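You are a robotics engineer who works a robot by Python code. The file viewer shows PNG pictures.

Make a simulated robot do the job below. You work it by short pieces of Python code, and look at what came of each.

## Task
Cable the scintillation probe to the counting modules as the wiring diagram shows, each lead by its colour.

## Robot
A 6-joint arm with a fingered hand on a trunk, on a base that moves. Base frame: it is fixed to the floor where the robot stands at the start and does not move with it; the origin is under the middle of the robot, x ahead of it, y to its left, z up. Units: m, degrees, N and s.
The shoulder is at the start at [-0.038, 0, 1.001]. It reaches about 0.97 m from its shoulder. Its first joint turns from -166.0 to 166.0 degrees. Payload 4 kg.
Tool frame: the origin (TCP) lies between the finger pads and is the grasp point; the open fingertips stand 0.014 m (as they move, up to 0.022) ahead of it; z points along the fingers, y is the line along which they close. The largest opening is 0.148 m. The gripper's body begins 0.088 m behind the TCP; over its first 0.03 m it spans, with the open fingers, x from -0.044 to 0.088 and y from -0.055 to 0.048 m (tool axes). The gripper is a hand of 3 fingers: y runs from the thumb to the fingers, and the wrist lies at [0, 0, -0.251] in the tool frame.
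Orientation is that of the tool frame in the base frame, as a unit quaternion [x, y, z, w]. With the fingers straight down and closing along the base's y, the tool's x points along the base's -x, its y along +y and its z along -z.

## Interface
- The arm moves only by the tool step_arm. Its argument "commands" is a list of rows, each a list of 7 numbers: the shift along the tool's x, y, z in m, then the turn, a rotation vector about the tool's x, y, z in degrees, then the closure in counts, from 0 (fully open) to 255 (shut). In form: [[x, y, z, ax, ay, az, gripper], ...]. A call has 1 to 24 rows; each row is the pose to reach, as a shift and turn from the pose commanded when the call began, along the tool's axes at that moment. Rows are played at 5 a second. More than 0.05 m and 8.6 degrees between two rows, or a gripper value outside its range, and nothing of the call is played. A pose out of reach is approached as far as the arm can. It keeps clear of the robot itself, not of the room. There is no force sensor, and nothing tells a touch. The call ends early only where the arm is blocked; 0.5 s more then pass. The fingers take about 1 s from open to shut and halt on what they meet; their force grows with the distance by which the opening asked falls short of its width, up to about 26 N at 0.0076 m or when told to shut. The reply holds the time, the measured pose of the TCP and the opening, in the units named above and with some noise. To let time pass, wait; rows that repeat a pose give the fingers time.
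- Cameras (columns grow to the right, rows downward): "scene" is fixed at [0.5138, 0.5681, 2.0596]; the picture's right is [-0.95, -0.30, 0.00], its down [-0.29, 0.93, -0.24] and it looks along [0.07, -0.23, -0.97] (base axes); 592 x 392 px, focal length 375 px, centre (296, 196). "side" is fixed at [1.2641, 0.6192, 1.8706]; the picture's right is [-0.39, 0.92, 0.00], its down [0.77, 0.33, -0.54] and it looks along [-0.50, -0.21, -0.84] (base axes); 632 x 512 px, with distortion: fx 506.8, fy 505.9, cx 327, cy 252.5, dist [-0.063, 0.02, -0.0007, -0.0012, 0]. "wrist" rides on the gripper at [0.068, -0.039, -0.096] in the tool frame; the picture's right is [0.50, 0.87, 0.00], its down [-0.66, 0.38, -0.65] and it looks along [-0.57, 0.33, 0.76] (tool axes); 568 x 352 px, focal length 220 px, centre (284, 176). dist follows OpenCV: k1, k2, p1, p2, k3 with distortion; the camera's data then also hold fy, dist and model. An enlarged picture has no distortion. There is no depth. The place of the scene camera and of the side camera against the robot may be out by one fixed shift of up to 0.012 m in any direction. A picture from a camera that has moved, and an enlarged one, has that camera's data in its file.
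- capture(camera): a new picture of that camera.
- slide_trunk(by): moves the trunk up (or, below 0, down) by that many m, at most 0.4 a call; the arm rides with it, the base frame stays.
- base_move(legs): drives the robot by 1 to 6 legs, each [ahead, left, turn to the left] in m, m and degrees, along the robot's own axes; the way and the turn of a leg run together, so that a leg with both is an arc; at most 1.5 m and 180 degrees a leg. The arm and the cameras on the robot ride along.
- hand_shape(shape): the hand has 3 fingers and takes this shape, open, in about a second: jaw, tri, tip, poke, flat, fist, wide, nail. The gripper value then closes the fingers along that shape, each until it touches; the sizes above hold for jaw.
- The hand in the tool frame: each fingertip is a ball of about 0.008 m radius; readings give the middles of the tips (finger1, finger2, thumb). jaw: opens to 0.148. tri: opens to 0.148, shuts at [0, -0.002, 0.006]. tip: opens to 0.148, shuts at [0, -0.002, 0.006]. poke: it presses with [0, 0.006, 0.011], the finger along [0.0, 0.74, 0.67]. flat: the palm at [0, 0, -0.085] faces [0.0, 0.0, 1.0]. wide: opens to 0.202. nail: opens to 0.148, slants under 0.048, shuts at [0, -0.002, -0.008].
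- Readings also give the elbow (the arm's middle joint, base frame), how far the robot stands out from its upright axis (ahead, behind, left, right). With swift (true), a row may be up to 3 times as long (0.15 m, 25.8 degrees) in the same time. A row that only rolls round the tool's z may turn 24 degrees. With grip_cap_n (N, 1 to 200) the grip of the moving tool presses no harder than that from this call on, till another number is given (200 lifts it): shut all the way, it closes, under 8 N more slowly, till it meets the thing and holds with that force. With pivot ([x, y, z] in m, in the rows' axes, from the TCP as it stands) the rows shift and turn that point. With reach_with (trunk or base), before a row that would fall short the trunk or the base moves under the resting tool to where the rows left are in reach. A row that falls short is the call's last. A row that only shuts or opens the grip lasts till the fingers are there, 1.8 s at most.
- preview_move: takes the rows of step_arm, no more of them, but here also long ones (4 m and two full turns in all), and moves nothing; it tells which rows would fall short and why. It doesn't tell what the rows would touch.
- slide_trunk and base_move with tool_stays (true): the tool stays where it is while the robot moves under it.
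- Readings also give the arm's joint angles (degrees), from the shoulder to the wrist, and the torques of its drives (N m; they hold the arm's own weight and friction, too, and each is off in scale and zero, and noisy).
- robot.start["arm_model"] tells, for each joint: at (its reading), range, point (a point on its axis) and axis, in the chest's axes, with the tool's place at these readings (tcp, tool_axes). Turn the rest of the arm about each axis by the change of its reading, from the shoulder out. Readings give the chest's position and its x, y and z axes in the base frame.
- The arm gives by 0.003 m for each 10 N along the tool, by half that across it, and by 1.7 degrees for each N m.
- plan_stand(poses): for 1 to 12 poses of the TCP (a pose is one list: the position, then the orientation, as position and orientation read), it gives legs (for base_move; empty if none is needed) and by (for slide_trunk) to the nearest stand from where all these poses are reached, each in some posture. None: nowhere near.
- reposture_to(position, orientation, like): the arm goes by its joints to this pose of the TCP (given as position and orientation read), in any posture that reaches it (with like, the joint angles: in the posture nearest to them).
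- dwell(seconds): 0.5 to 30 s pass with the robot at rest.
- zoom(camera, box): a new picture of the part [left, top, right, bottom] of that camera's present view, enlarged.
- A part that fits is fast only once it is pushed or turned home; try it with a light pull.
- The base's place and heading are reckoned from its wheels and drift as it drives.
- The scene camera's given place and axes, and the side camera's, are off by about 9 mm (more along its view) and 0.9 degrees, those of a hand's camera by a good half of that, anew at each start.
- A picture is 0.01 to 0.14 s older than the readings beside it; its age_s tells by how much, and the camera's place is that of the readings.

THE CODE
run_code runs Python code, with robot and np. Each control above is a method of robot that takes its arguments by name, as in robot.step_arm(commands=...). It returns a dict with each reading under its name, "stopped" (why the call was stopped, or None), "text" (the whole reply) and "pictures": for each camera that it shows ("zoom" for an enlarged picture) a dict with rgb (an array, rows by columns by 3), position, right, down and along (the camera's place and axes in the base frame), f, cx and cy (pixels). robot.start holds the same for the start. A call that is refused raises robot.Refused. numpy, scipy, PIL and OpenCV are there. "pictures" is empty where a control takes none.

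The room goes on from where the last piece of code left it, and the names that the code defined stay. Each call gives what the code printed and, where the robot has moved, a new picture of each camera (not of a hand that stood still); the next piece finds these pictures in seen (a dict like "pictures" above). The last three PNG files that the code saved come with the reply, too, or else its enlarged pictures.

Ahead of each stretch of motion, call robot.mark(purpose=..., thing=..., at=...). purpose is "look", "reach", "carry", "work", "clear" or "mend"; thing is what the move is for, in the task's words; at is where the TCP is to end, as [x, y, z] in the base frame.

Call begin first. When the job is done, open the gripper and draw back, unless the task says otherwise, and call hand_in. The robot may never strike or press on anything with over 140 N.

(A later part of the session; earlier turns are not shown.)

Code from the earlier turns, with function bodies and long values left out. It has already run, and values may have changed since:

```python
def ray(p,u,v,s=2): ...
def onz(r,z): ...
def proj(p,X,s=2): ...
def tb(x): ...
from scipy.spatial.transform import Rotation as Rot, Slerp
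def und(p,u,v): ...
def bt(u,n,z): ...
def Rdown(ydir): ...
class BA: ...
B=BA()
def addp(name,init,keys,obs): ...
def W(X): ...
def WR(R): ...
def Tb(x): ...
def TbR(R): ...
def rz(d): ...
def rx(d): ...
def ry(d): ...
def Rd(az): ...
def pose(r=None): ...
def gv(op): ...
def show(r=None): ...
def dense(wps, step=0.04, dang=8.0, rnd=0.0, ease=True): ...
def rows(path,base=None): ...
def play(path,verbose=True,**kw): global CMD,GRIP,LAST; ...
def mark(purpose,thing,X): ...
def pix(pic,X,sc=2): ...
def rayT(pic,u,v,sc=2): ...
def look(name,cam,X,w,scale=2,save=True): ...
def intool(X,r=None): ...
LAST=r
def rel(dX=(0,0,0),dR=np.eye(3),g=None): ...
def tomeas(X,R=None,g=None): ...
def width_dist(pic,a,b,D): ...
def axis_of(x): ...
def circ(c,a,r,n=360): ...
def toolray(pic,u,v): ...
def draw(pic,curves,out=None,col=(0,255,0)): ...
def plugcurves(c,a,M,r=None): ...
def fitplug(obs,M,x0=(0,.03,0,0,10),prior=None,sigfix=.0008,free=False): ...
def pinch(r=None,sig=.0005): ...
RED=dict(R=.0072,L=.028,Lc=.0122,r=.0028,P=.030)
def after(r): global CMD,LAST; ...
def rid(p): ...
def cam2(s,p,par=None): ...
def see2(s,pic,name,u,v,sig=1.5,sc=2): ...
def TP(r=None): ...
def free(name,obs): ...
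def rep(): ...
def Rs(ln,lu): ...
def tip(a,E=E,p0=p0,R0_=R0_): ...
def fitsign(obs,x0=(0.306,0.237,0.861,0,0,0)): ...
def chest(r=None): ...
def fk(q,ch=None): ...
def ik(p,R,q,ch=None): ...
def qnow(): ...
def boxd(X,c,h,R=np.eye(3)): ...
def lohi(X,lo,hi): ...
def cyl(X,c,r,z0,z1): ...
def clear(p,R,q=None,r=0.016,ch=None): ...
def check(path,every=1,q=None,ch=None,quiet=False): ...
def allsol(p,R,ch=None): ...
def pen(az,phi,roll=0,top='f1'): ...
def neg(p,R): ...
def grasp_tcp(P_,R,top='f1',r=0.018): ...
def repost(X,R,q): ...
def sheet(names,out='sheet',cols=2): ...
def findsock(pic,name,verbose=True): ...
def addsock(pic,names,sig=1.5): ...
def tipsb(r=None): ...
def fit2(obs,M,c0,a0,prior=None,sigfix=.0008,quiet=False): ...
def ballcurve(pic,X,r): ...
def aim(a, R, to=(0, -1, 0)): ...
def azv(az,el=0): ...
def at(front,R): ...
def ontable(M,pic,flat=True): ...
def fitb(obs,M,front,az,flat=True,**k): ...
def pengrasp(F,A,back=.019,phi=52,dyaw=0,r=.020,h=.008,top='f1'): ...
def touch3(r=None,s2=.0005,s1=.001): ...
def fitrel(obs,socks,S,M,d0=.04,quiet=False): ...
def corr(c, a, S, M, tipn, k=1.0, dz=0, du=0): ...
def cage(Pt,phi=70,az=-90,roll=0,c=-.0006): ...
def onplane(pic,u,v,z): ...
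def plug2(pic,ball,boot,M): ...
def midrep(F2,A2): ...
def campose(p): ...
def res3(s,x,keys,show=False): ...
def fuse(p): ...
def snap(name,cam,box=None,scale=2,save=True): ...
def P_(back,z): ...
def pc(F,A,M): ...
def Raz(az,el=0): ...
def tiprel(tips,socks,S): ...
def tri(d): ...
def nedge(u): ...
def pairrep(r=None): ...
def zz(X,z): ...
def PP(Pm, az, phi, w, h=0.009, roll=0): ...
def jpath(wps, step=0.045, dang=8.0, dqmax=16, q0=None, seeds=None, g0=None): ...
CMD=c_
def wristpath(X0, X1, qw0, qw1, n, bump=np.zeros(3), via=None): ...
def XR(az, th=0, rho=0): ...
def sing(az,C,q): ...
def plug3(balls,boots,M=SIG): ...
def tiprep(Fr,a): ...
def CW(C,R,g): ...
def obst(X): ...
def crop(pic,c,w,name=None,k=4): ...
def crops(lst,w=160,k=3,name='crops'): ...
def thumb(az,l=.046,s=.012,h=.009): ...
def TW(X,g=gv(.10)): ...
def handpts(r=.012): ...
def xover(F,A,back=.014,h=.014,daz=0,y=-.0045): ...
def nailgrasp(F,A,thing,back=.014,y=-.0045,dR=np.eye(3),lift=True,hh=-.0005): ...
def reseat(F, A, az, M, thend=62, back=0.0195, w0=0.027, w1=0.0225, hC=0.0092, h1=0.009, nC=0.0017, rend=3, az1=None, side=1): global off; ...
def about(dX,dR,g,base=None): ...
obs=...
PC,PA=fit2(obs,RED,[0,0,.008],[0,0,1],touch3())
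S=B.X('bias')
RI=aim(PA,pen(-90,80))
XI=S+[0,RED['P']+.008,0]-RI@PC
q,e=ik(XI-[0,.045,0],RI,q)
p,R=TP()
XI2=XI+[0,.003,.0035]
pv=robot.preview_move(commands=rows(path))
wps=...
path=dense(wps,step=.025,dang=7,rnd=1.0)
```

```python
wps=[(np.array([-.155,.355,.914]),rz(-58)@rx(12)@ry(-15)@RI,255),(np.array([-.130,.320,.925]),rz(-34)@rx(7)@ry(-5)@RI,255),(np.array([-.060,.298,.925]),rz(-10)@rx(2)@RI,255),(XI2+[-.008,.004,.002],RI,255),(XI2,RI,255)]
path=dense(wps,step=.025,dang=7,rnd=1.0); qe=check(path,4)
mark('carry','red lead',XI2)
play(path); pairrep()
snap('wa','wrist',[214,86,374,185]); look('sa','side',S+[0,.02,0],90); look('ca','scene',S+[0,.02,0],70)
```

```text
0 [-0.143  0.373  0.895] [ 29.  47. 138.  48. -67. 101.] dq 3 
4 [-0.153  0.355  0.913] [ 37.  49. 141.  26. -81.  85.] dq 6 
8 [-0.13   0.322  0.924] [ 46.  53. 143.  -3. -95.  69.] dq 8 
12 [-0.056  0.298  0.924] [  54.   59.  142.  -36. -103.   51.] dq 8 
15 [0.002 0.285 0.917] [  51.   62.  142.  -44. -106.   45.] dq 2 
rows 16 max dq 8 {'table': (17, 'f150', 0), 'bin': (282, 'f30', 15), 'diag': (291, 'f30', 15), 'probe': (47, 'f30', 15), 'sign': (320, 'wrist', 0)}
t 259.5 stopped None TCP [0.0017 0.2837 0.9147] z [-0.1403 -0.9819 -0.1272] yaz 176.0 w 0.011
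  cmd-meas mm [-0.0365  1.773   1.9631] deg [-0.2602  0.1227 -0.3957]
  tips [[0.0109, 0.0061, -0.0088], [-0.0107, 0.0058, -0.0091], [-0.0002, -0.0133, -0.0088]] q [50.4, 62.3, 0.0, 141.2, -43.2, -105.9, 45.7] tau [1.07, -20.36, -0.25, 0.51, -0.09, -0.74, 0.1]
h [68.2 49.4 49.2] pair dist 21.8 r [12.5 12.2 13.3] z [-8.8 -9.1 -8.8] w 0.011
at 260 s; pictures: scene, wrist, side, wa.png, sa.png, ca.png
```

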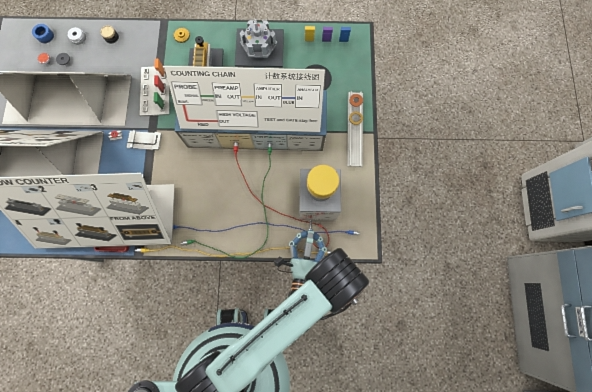

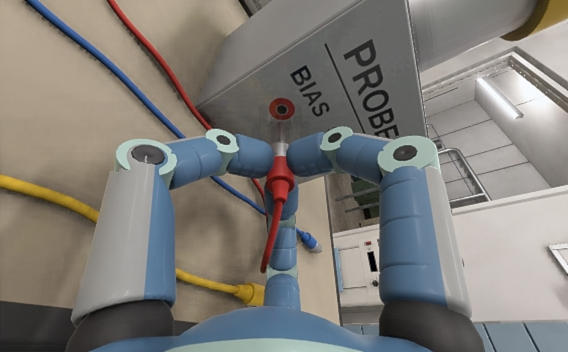

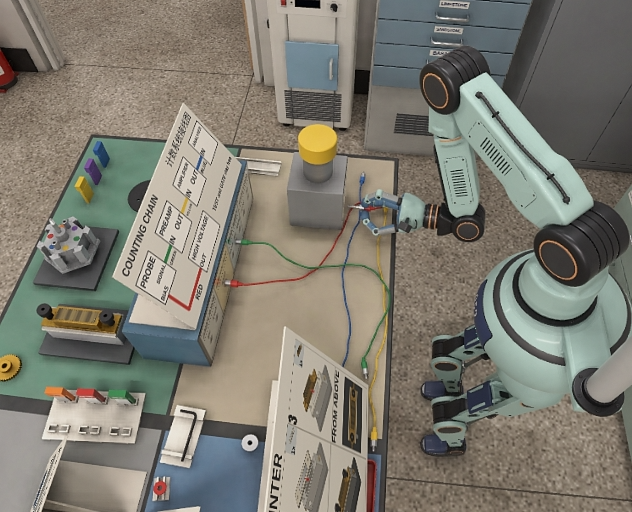

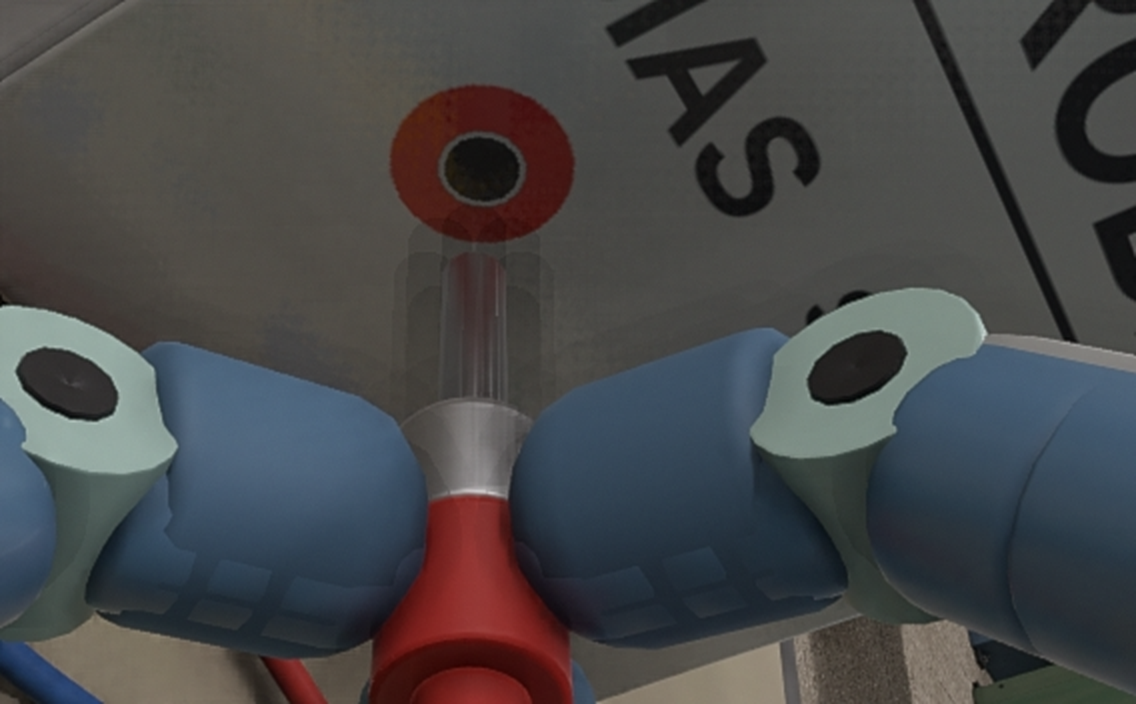

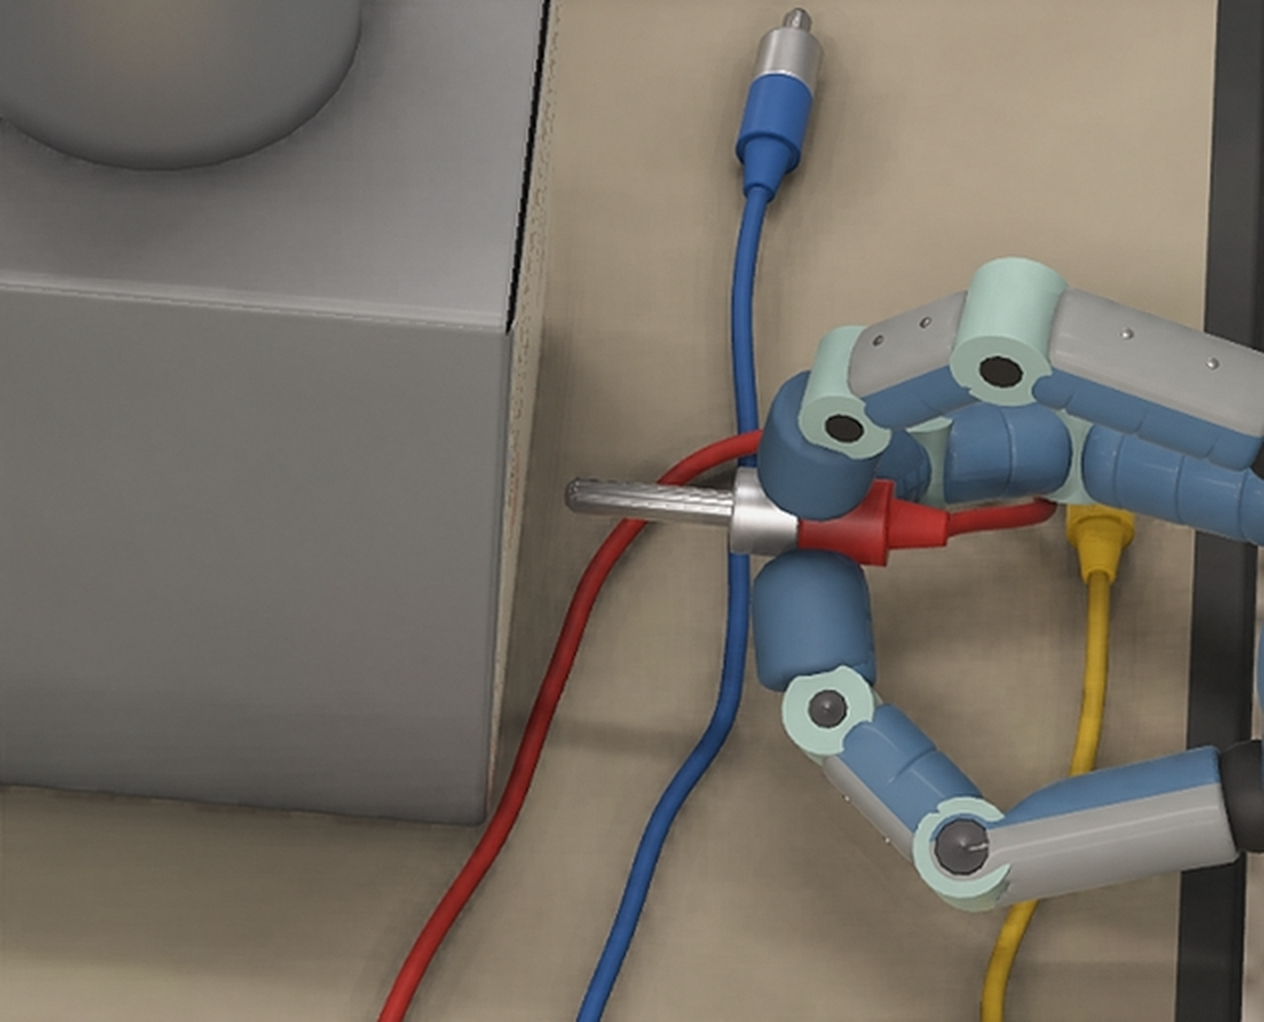

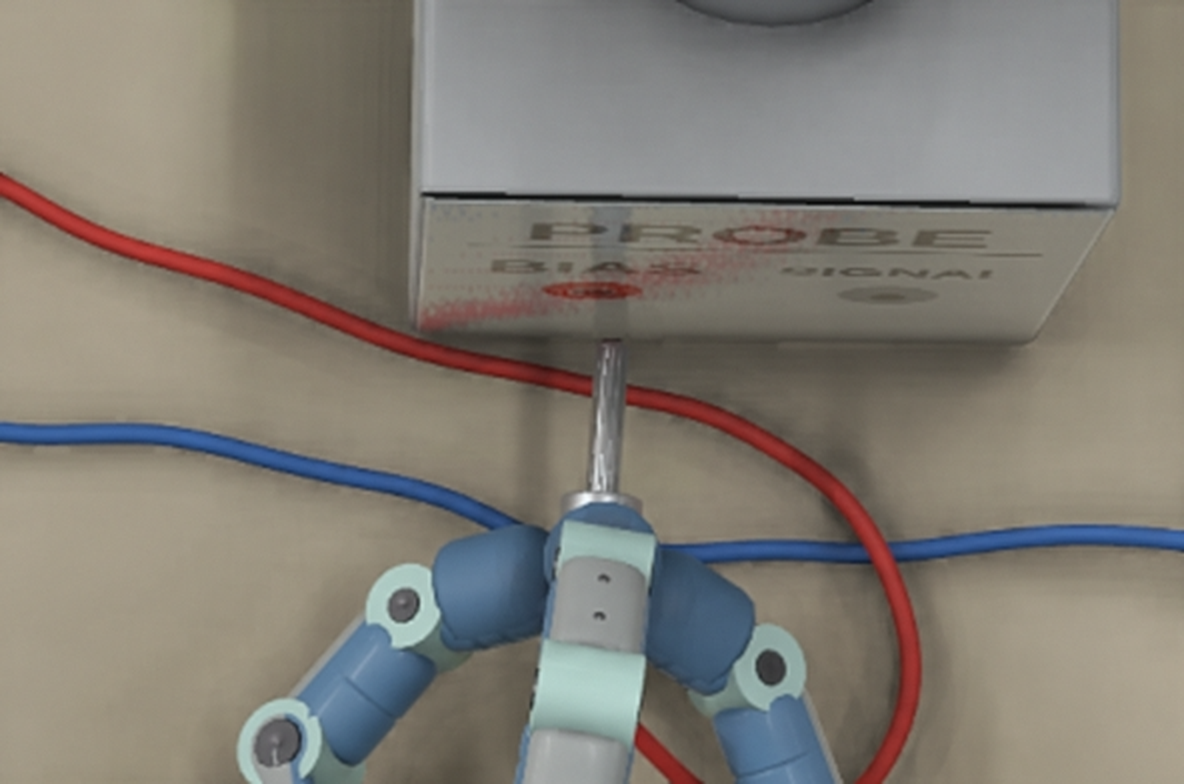

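```python
print([pix(k,S).round(0) for k in ('wa','sa','ca')])
socks={'wa':(482,169),'sa':(514,497),'ca':(594,291)}
obs=[('wa','ball',476,283),('wa','front',470,398),('wa','col',468,496),('wa','rear',470,640),('wa','body',372,660),('wa','body',570,660),('wa','pin',441,380),('wa','pin',508,380),
('sa','ball',583,496),('sa','body',745,553),('sa','body',870,565),('sa','body',885,481),('sa','body',745,471),('sa','front',732,515),('sa','rear',888,525),('sa','boot',948,528),
('ca','ball',611,355),('ca','pin',589,480),('ca','pin',619,480)]
c,a=fitrel(obs,socks,S,RED,d0=.038)
```

```text
[array([490., 184.]), array([514., 497.]), array([592., 289.])]
rel front [-2.4 38.4 -0.8] tip [-3.7  9.1 -2.6] az -92.5 el -3.6 sd [0.1 0.1 0.1 0.3 0.3] offs {'wa': array([-1.4,  0.8,  0.1]), 'sa': array([ 0. , -0.1, -0. ]), 'ca': array([ 0.4, -0.3,  0. ])}
 res [ 0.9 -0.7  0.2 -1.4 -0.5 -0.5 -0.5  3.1  0.2  1.5  0.   0.5 -0.   0.7  1.5 -0.4 -1.8 -0.1  0.9 -0.1  0.5  0.1 -0.7  2.  -0.3  0.4 -1.3]
 tool [ 0.2 -0.1  9.6] [ 0.105 -0.054  0.993]
   f1 along -17.5 dist 13.6 height 13.5;   f2 along -20.0 dist 10.1 height -5.5;   th along -17.6 dist 14.3 height -5.6;
at 260 s; pictures: none, as the robot has not moved
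```

```python
w=corr(c,a,S,RED,.003,k=.8)
path=dense([w],step=.005,dang=2.5); check(path,9)
play(path); pairrep()
snap('wa','wrist',[214,86,374,185]); look('sa','side',S+[0,.02,0],70); look('ca','scene',S+[0,.02,0],60)
```

```text
0 [0.003 0.282 0.917] [  51.   63.  141.  -45. -107.   45.] dq 2 
1 [0.004 0.279 0.917] [  51.   64.  139.  -46. -108.   45.] dq 1 
rows 2 max dq 2 {'table': (18, 'palm', 1), 'bin': (278, 'f30', 1), 'diag': (287, 'f30', 1), 'probe': (42, 'f30', 1), 'sign': (330, 'cam', 0)}
t 260.4 stopped None TCP [0.0038 0.2783 0.9154] z [-0.1114 -0.9908 -0.0766] yaz 176.0 w 0.011
  cmd-meas mm [0.2376 1.1847 1.9604] deg [-0.1757  0.1447 -0.1101]
  tips [[0.0109, 0.0061, -0.0088], [-0.0107, 0.0058, -0.0091], [-0.0002, -0.0133, -0.0088]] q [50.6, 63.9, 0.0, 138.9, -46.0, -107.5, 45.6] tau [0.63, -20.45, -0.44, 0.42, -0.2, -0.66, 0.17]
h [68.5 49.6 49.5] pair dist 21.8 r [12.5 12.2 13.3] z [-8.8 -9.1 -8.8] w 0.011
at 260 s; pictures: scene, wrist, side, wa.png, sa.png, ca.png
```

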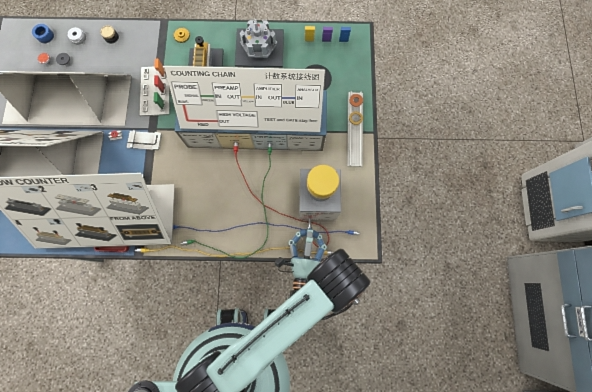

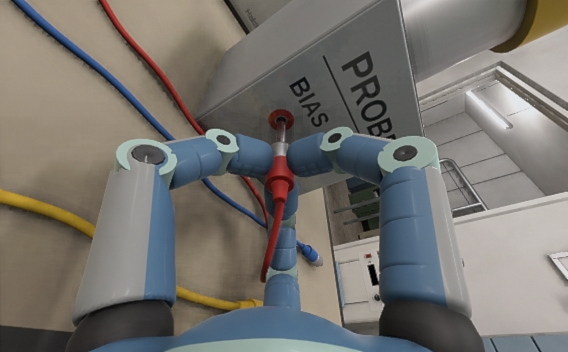

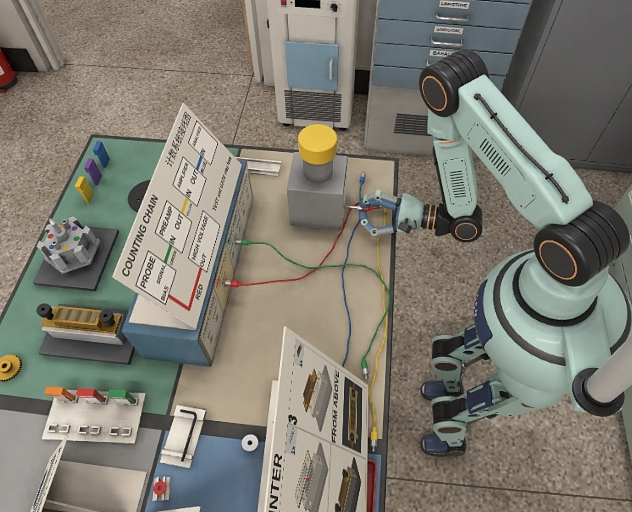

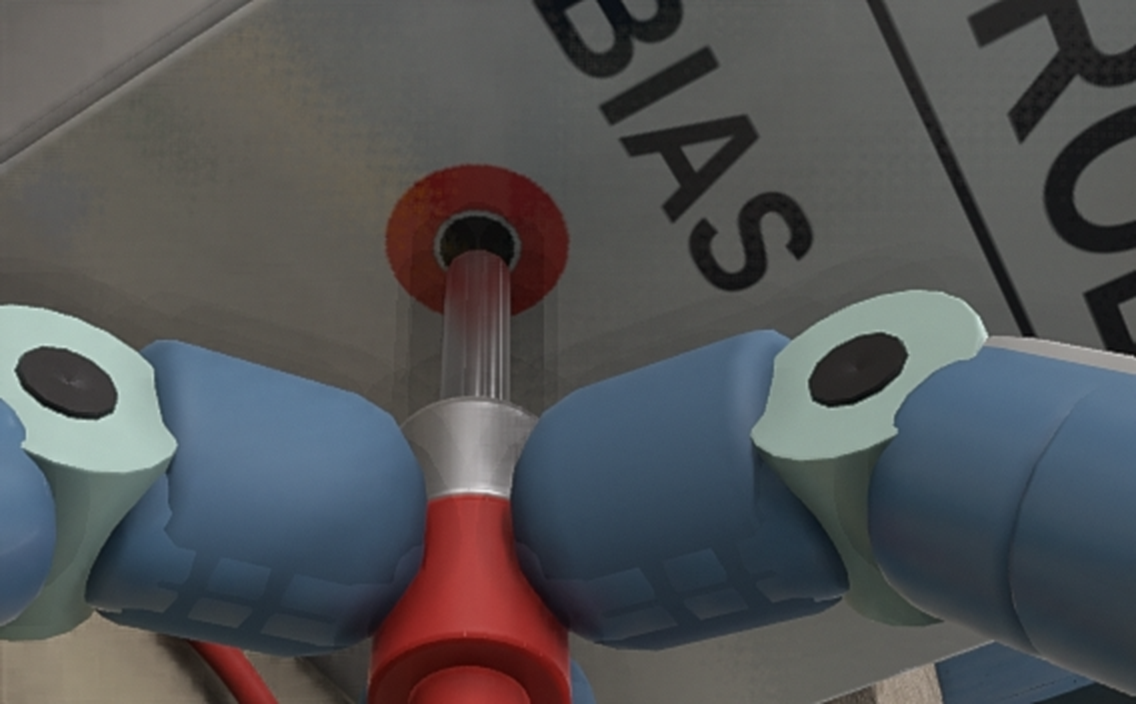

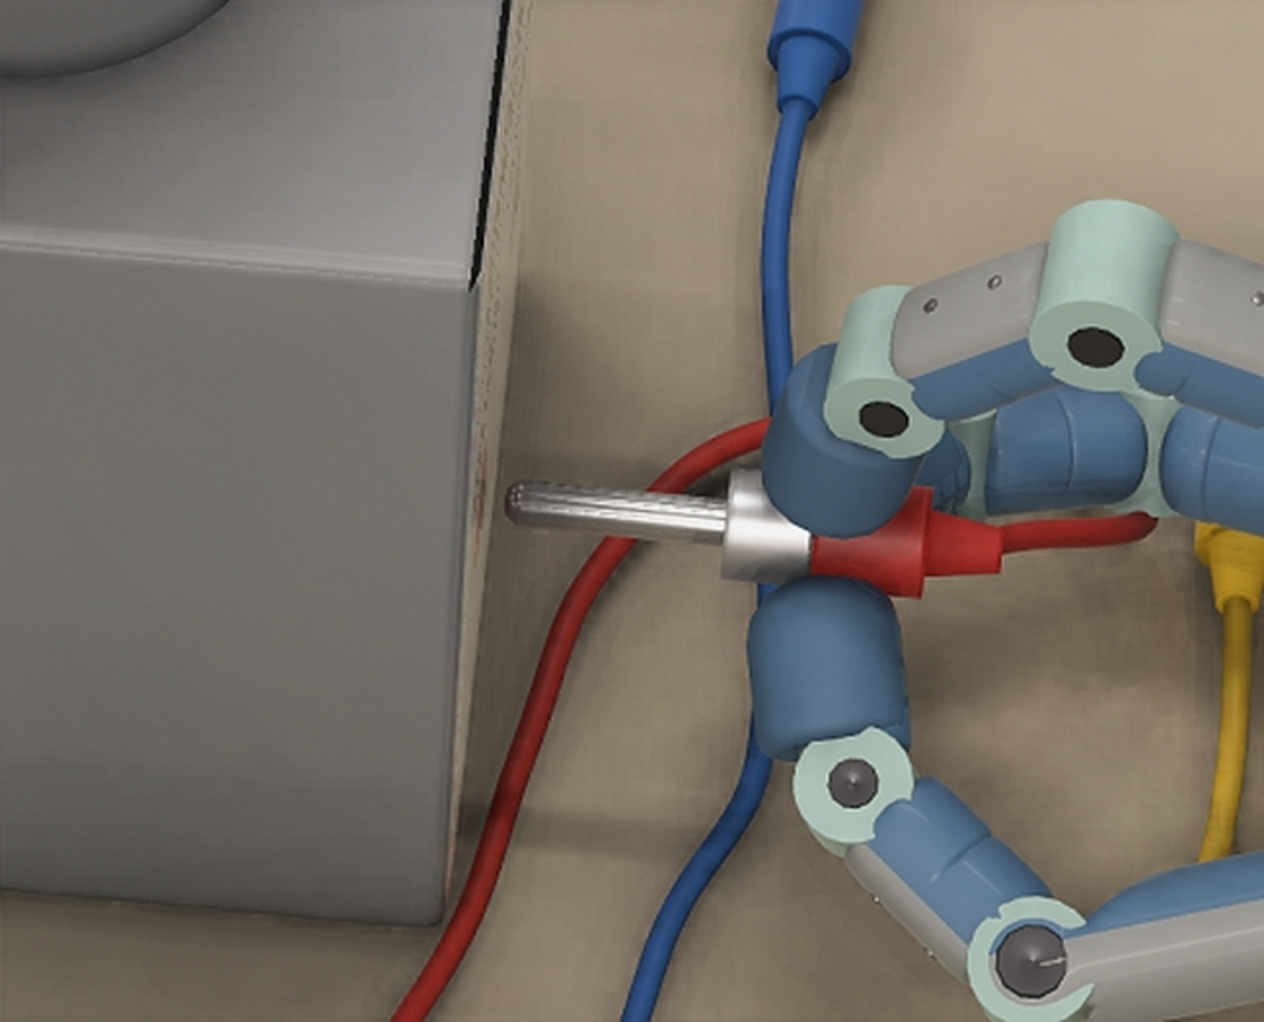

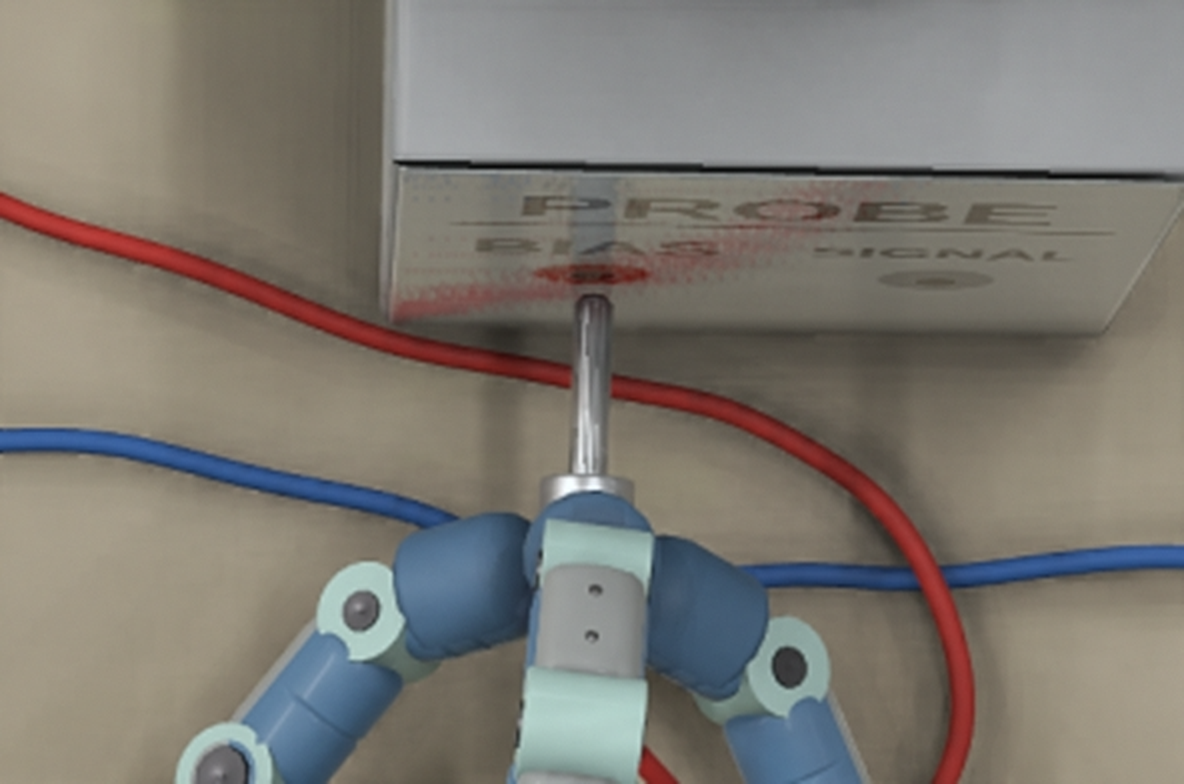

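```python
print([pix(k,S).round(0) for k in ('wa','sa','ca')])
socks={'wa':(478,244),'sa':(481,498),'ca':(592,275)}
obs=[('wa','ball',478,281),('wa','front',472,397),('wa','col',468,495),('wa','rear',468,638),('wa','body',370,660),('wa','body',569,660),('wa','pin',442,380),('wa','pin',510,380),
('sa','ball',527,503),('sa','body',740,578),('sa','body',905,596),('sa','body',928,488),('sa','body',745,470),('sa','front',725,530),('sa','rear',927,545),('sa','boot',1002,549),
('ca','ball',594,313),('ca','pin',571,460),('ca','pin',606,460)]
c,a=fitrel(obs,socks,S,RED,d0=.033)
```

```text
[array([471., 252.]), array([480., 501.]), array([592., 273.])]
rel front [ 0.4 32.8  0.4] tip [-0.2  3.4 -0. ] az -91.2 el -0.7 sd [0.1 0.1 0.1 0.3 0.3] offs {'wa': array([-0.1,  0.4, -1. ]), 'sa': array([ 0.4, -0.1, -0.3]), 'ca': array([ 0. , -0.3,  0.1])}
 res [-0.5  0.4 -0.3 -0.7  0.   0.3  0.6  1.9  0.8  1.3 -0.7  0.3  0.5  0.4  1.1 -0.2 -0.5 -1.3 -0.   0.2  0.3 -0.1  0.9  0.7 -0.1 -1.1  0.4]
 tool [ 0.4 -1.7  9.2] [ 0.1   -0.048  0.994]
   f1 along -17.2 dist 14.1 height 14.1;   f2 along -19.6 dist 11.3 height -4.9;   th along -17.3 dist 12.6 height -5.0;
at 260 s; pictures: none, as the robot has not moved
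```

```python
tau0=np.array(LAST['joint torques']); p0=TP()[0]
mark('work','red lead',p0+[0,-.033,0])
path=[rel([.0002-.0005*min(s/.03,1),-s,-.0003*min(s/.03,1)]) for s in (.003,.007,.012,.017,.022,.027,.032,.036,.039)]
play(path,grip_cap_n=18); pairrep(); print('moved',((TP()[0]-p0)*1e3).round(1))
snap('wa','wrist',[214,106,374,205]); look('sa','side',S+[0,.02,0],70); look('ca','scene',S+[0,.02,0],60)
```

```text
t 262.4 stopped None TCP [0.0039 0.2438 0.9132] z [-0.1096 -0.9912 -0.0737] yaz 176.0 w 0.011
  cmd-meas mm [-0.1598 -3.3108  3.8604] deg [ 0.0115  0.2934 -0.201 ]
  tips [[0.0111, 0.0069, -0.0093], [-0.0107, 0.0058, -0.0091], [-0.0002, -0.0133, -0.0088]] q [45.2, 62.4, 0.0, 135.7, -39.8, -105.4, 50.4] tau [-1.33, -23.04, -0.46, -2.02, -0.34, -0.78, 0.08]
h [66.9 47.3 47.3] pair dist 21.8 r [13.1 12.2 13.3] z [-9.3 -9.1 -8.8] w 0.011
moved [  0.4 -34.5  -2.2]
at 262 s; pictures: scene, wrist, side, wa.png, sa.png, ca.png
```

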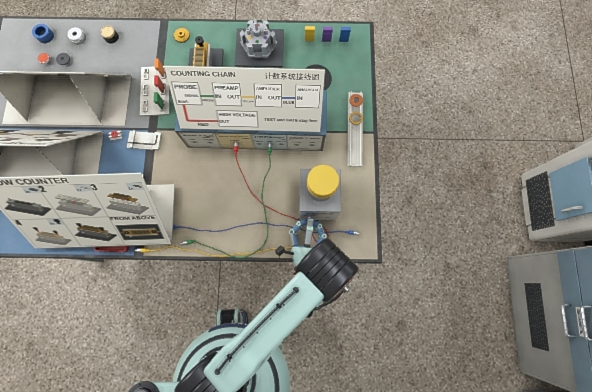

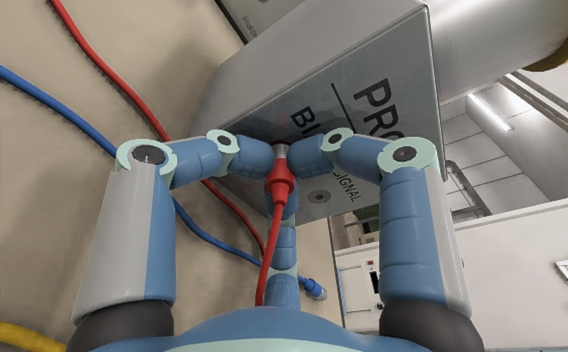

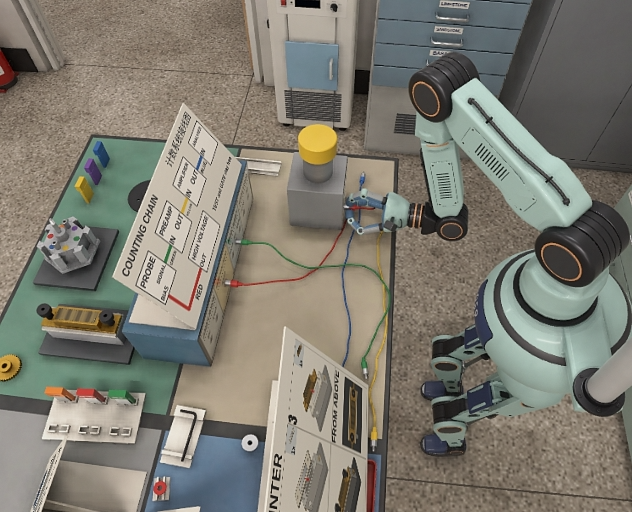

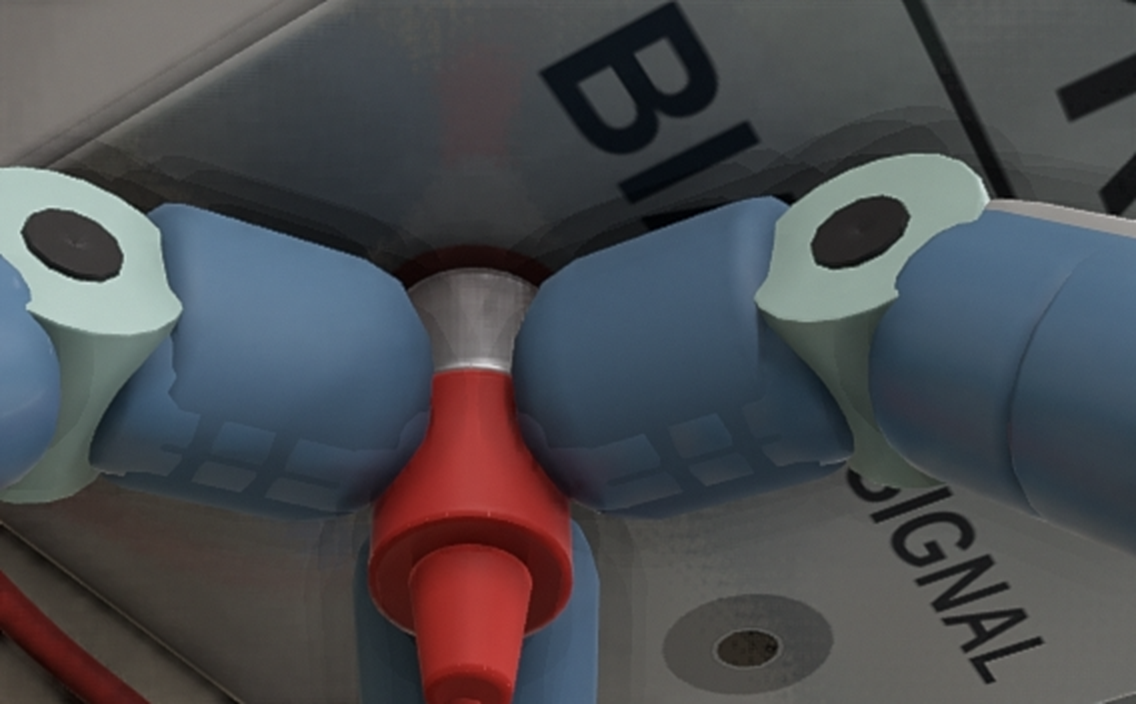

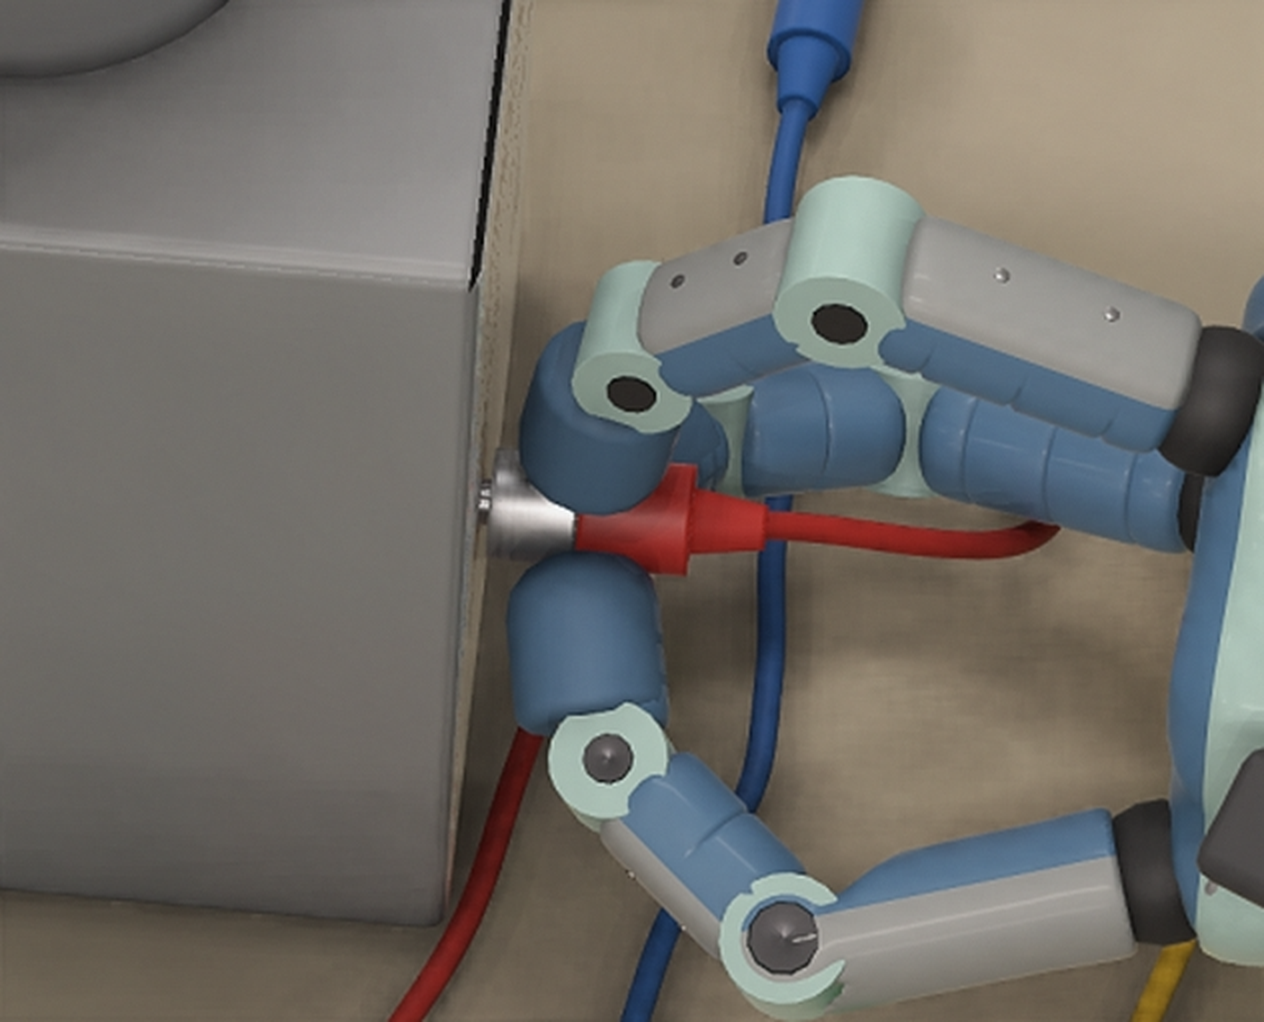

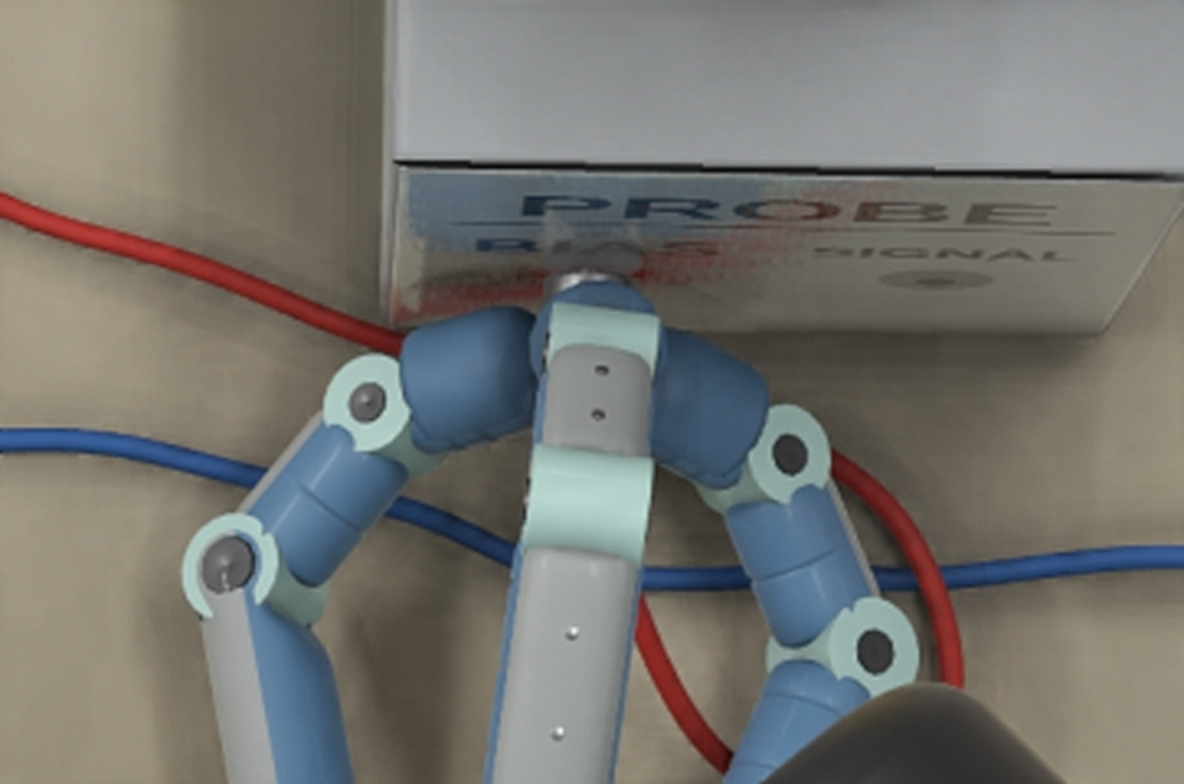

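```python
play([rel([0,-.002,0.0003]),rel([0,-.0042,0.0006])]); pairrep(); print('moved',((TP()[0]-p0)*1e3).round(1))
look('sa','side',S+[0,.02,0],70,save=False); crops([('sa',(520,500))],w=240,k=4)
```

```text
t 262.9 stopped None TCP [0.0041 0.2432 0.9133] z [-0.11   -0.9911 -0.0754] yaz 176.0 w 0.0116
  cmd-meas mm [-0.3922 -6.9141  4.3604] deg [-0.0753  0.424  -0.1707]
  tips [[0.0111, 0.0069, -0.0093], [-0.0107, 0.0058, -0.0091], [-0.0002, -0.0133, -0.0088]] q [44.9, 62.3, 0.0, 135.7, -39.3, -105.3, 50.7] tau [-5.34, -26.29, -0.31, -3.86, -0.91, -1.1, 0.18]
h [67.  47.4 47.4] pair dist 21.8 r [13.1 12.2 13.3] z [-9.3 -9.1 -8.8] w 0.0116
moved [  0.7 -35.1  -2.1]
at 263 s; pictures: scene, wrist, side, crops.png
```

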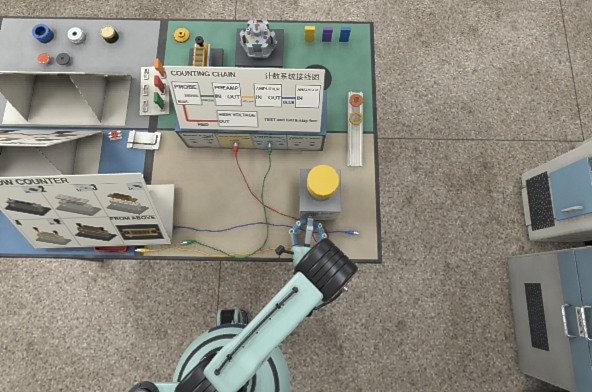

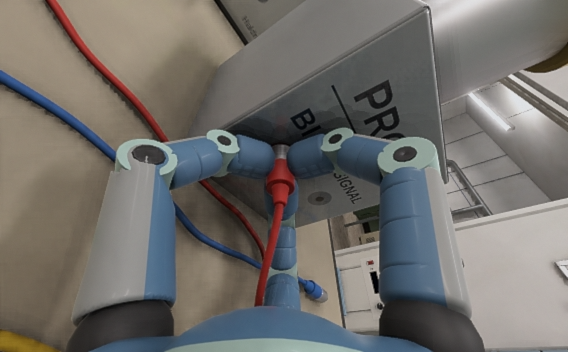

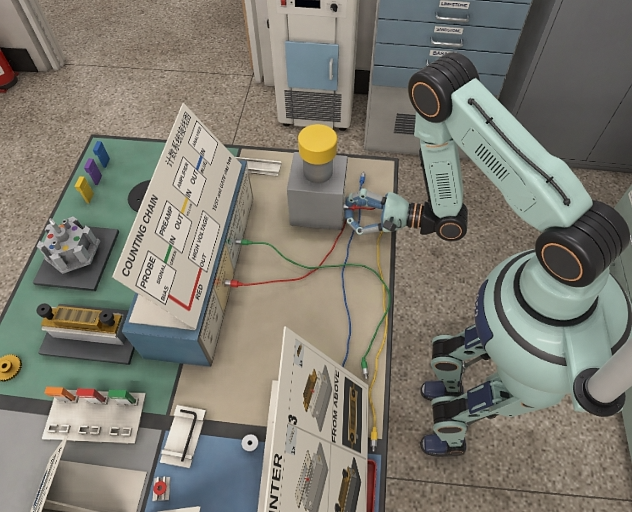

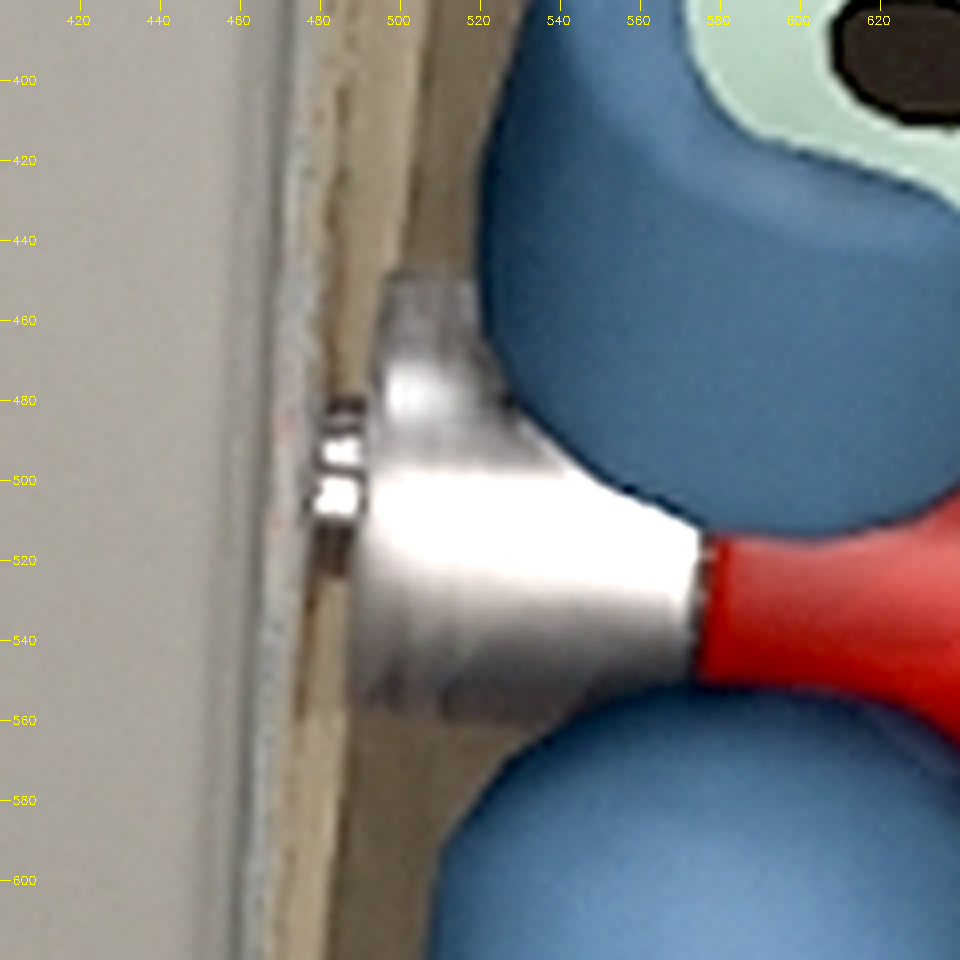

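```python
look('sh','side',B.X('hv out')+[0,.015,0],55); look('sg','side',B.X('pre in')+[0,.015,0],55); look('sa','side',S+[0,.015,0],55)
for pic,S_ in (('sh',B.X('hv out')),('sa',S)):
    o,d=rayT(pic,600,500); 
    for nm,s in (('face',0),('col',.0122),('rear',.0272),('boot',.0374)):
        print(pic,nm,pix(pic,S_+[0,s,0]).round(0),pix(pic,S_+[0,s,0]-np.array([d[0],0,d[2]])/np.hypot(d[0],d[2])*.0072).round(0))
```

```text
sh face [479. 493.] [461. 491.]
sh col [603. 506.] [586. 504.]
sh rear [756. 521.] [740. 520.]
sh boot [860. 532.] [845. 530.]
sa face [495. 499.] [493. 499.]
sa col [610. 510.] [609. 510.]
sa rear [752. 523.] [752. 523.]
sa boot [849. 532.] [849. 532.]
at 263 s; pictures: sh.png, sg.png, sa.png
```

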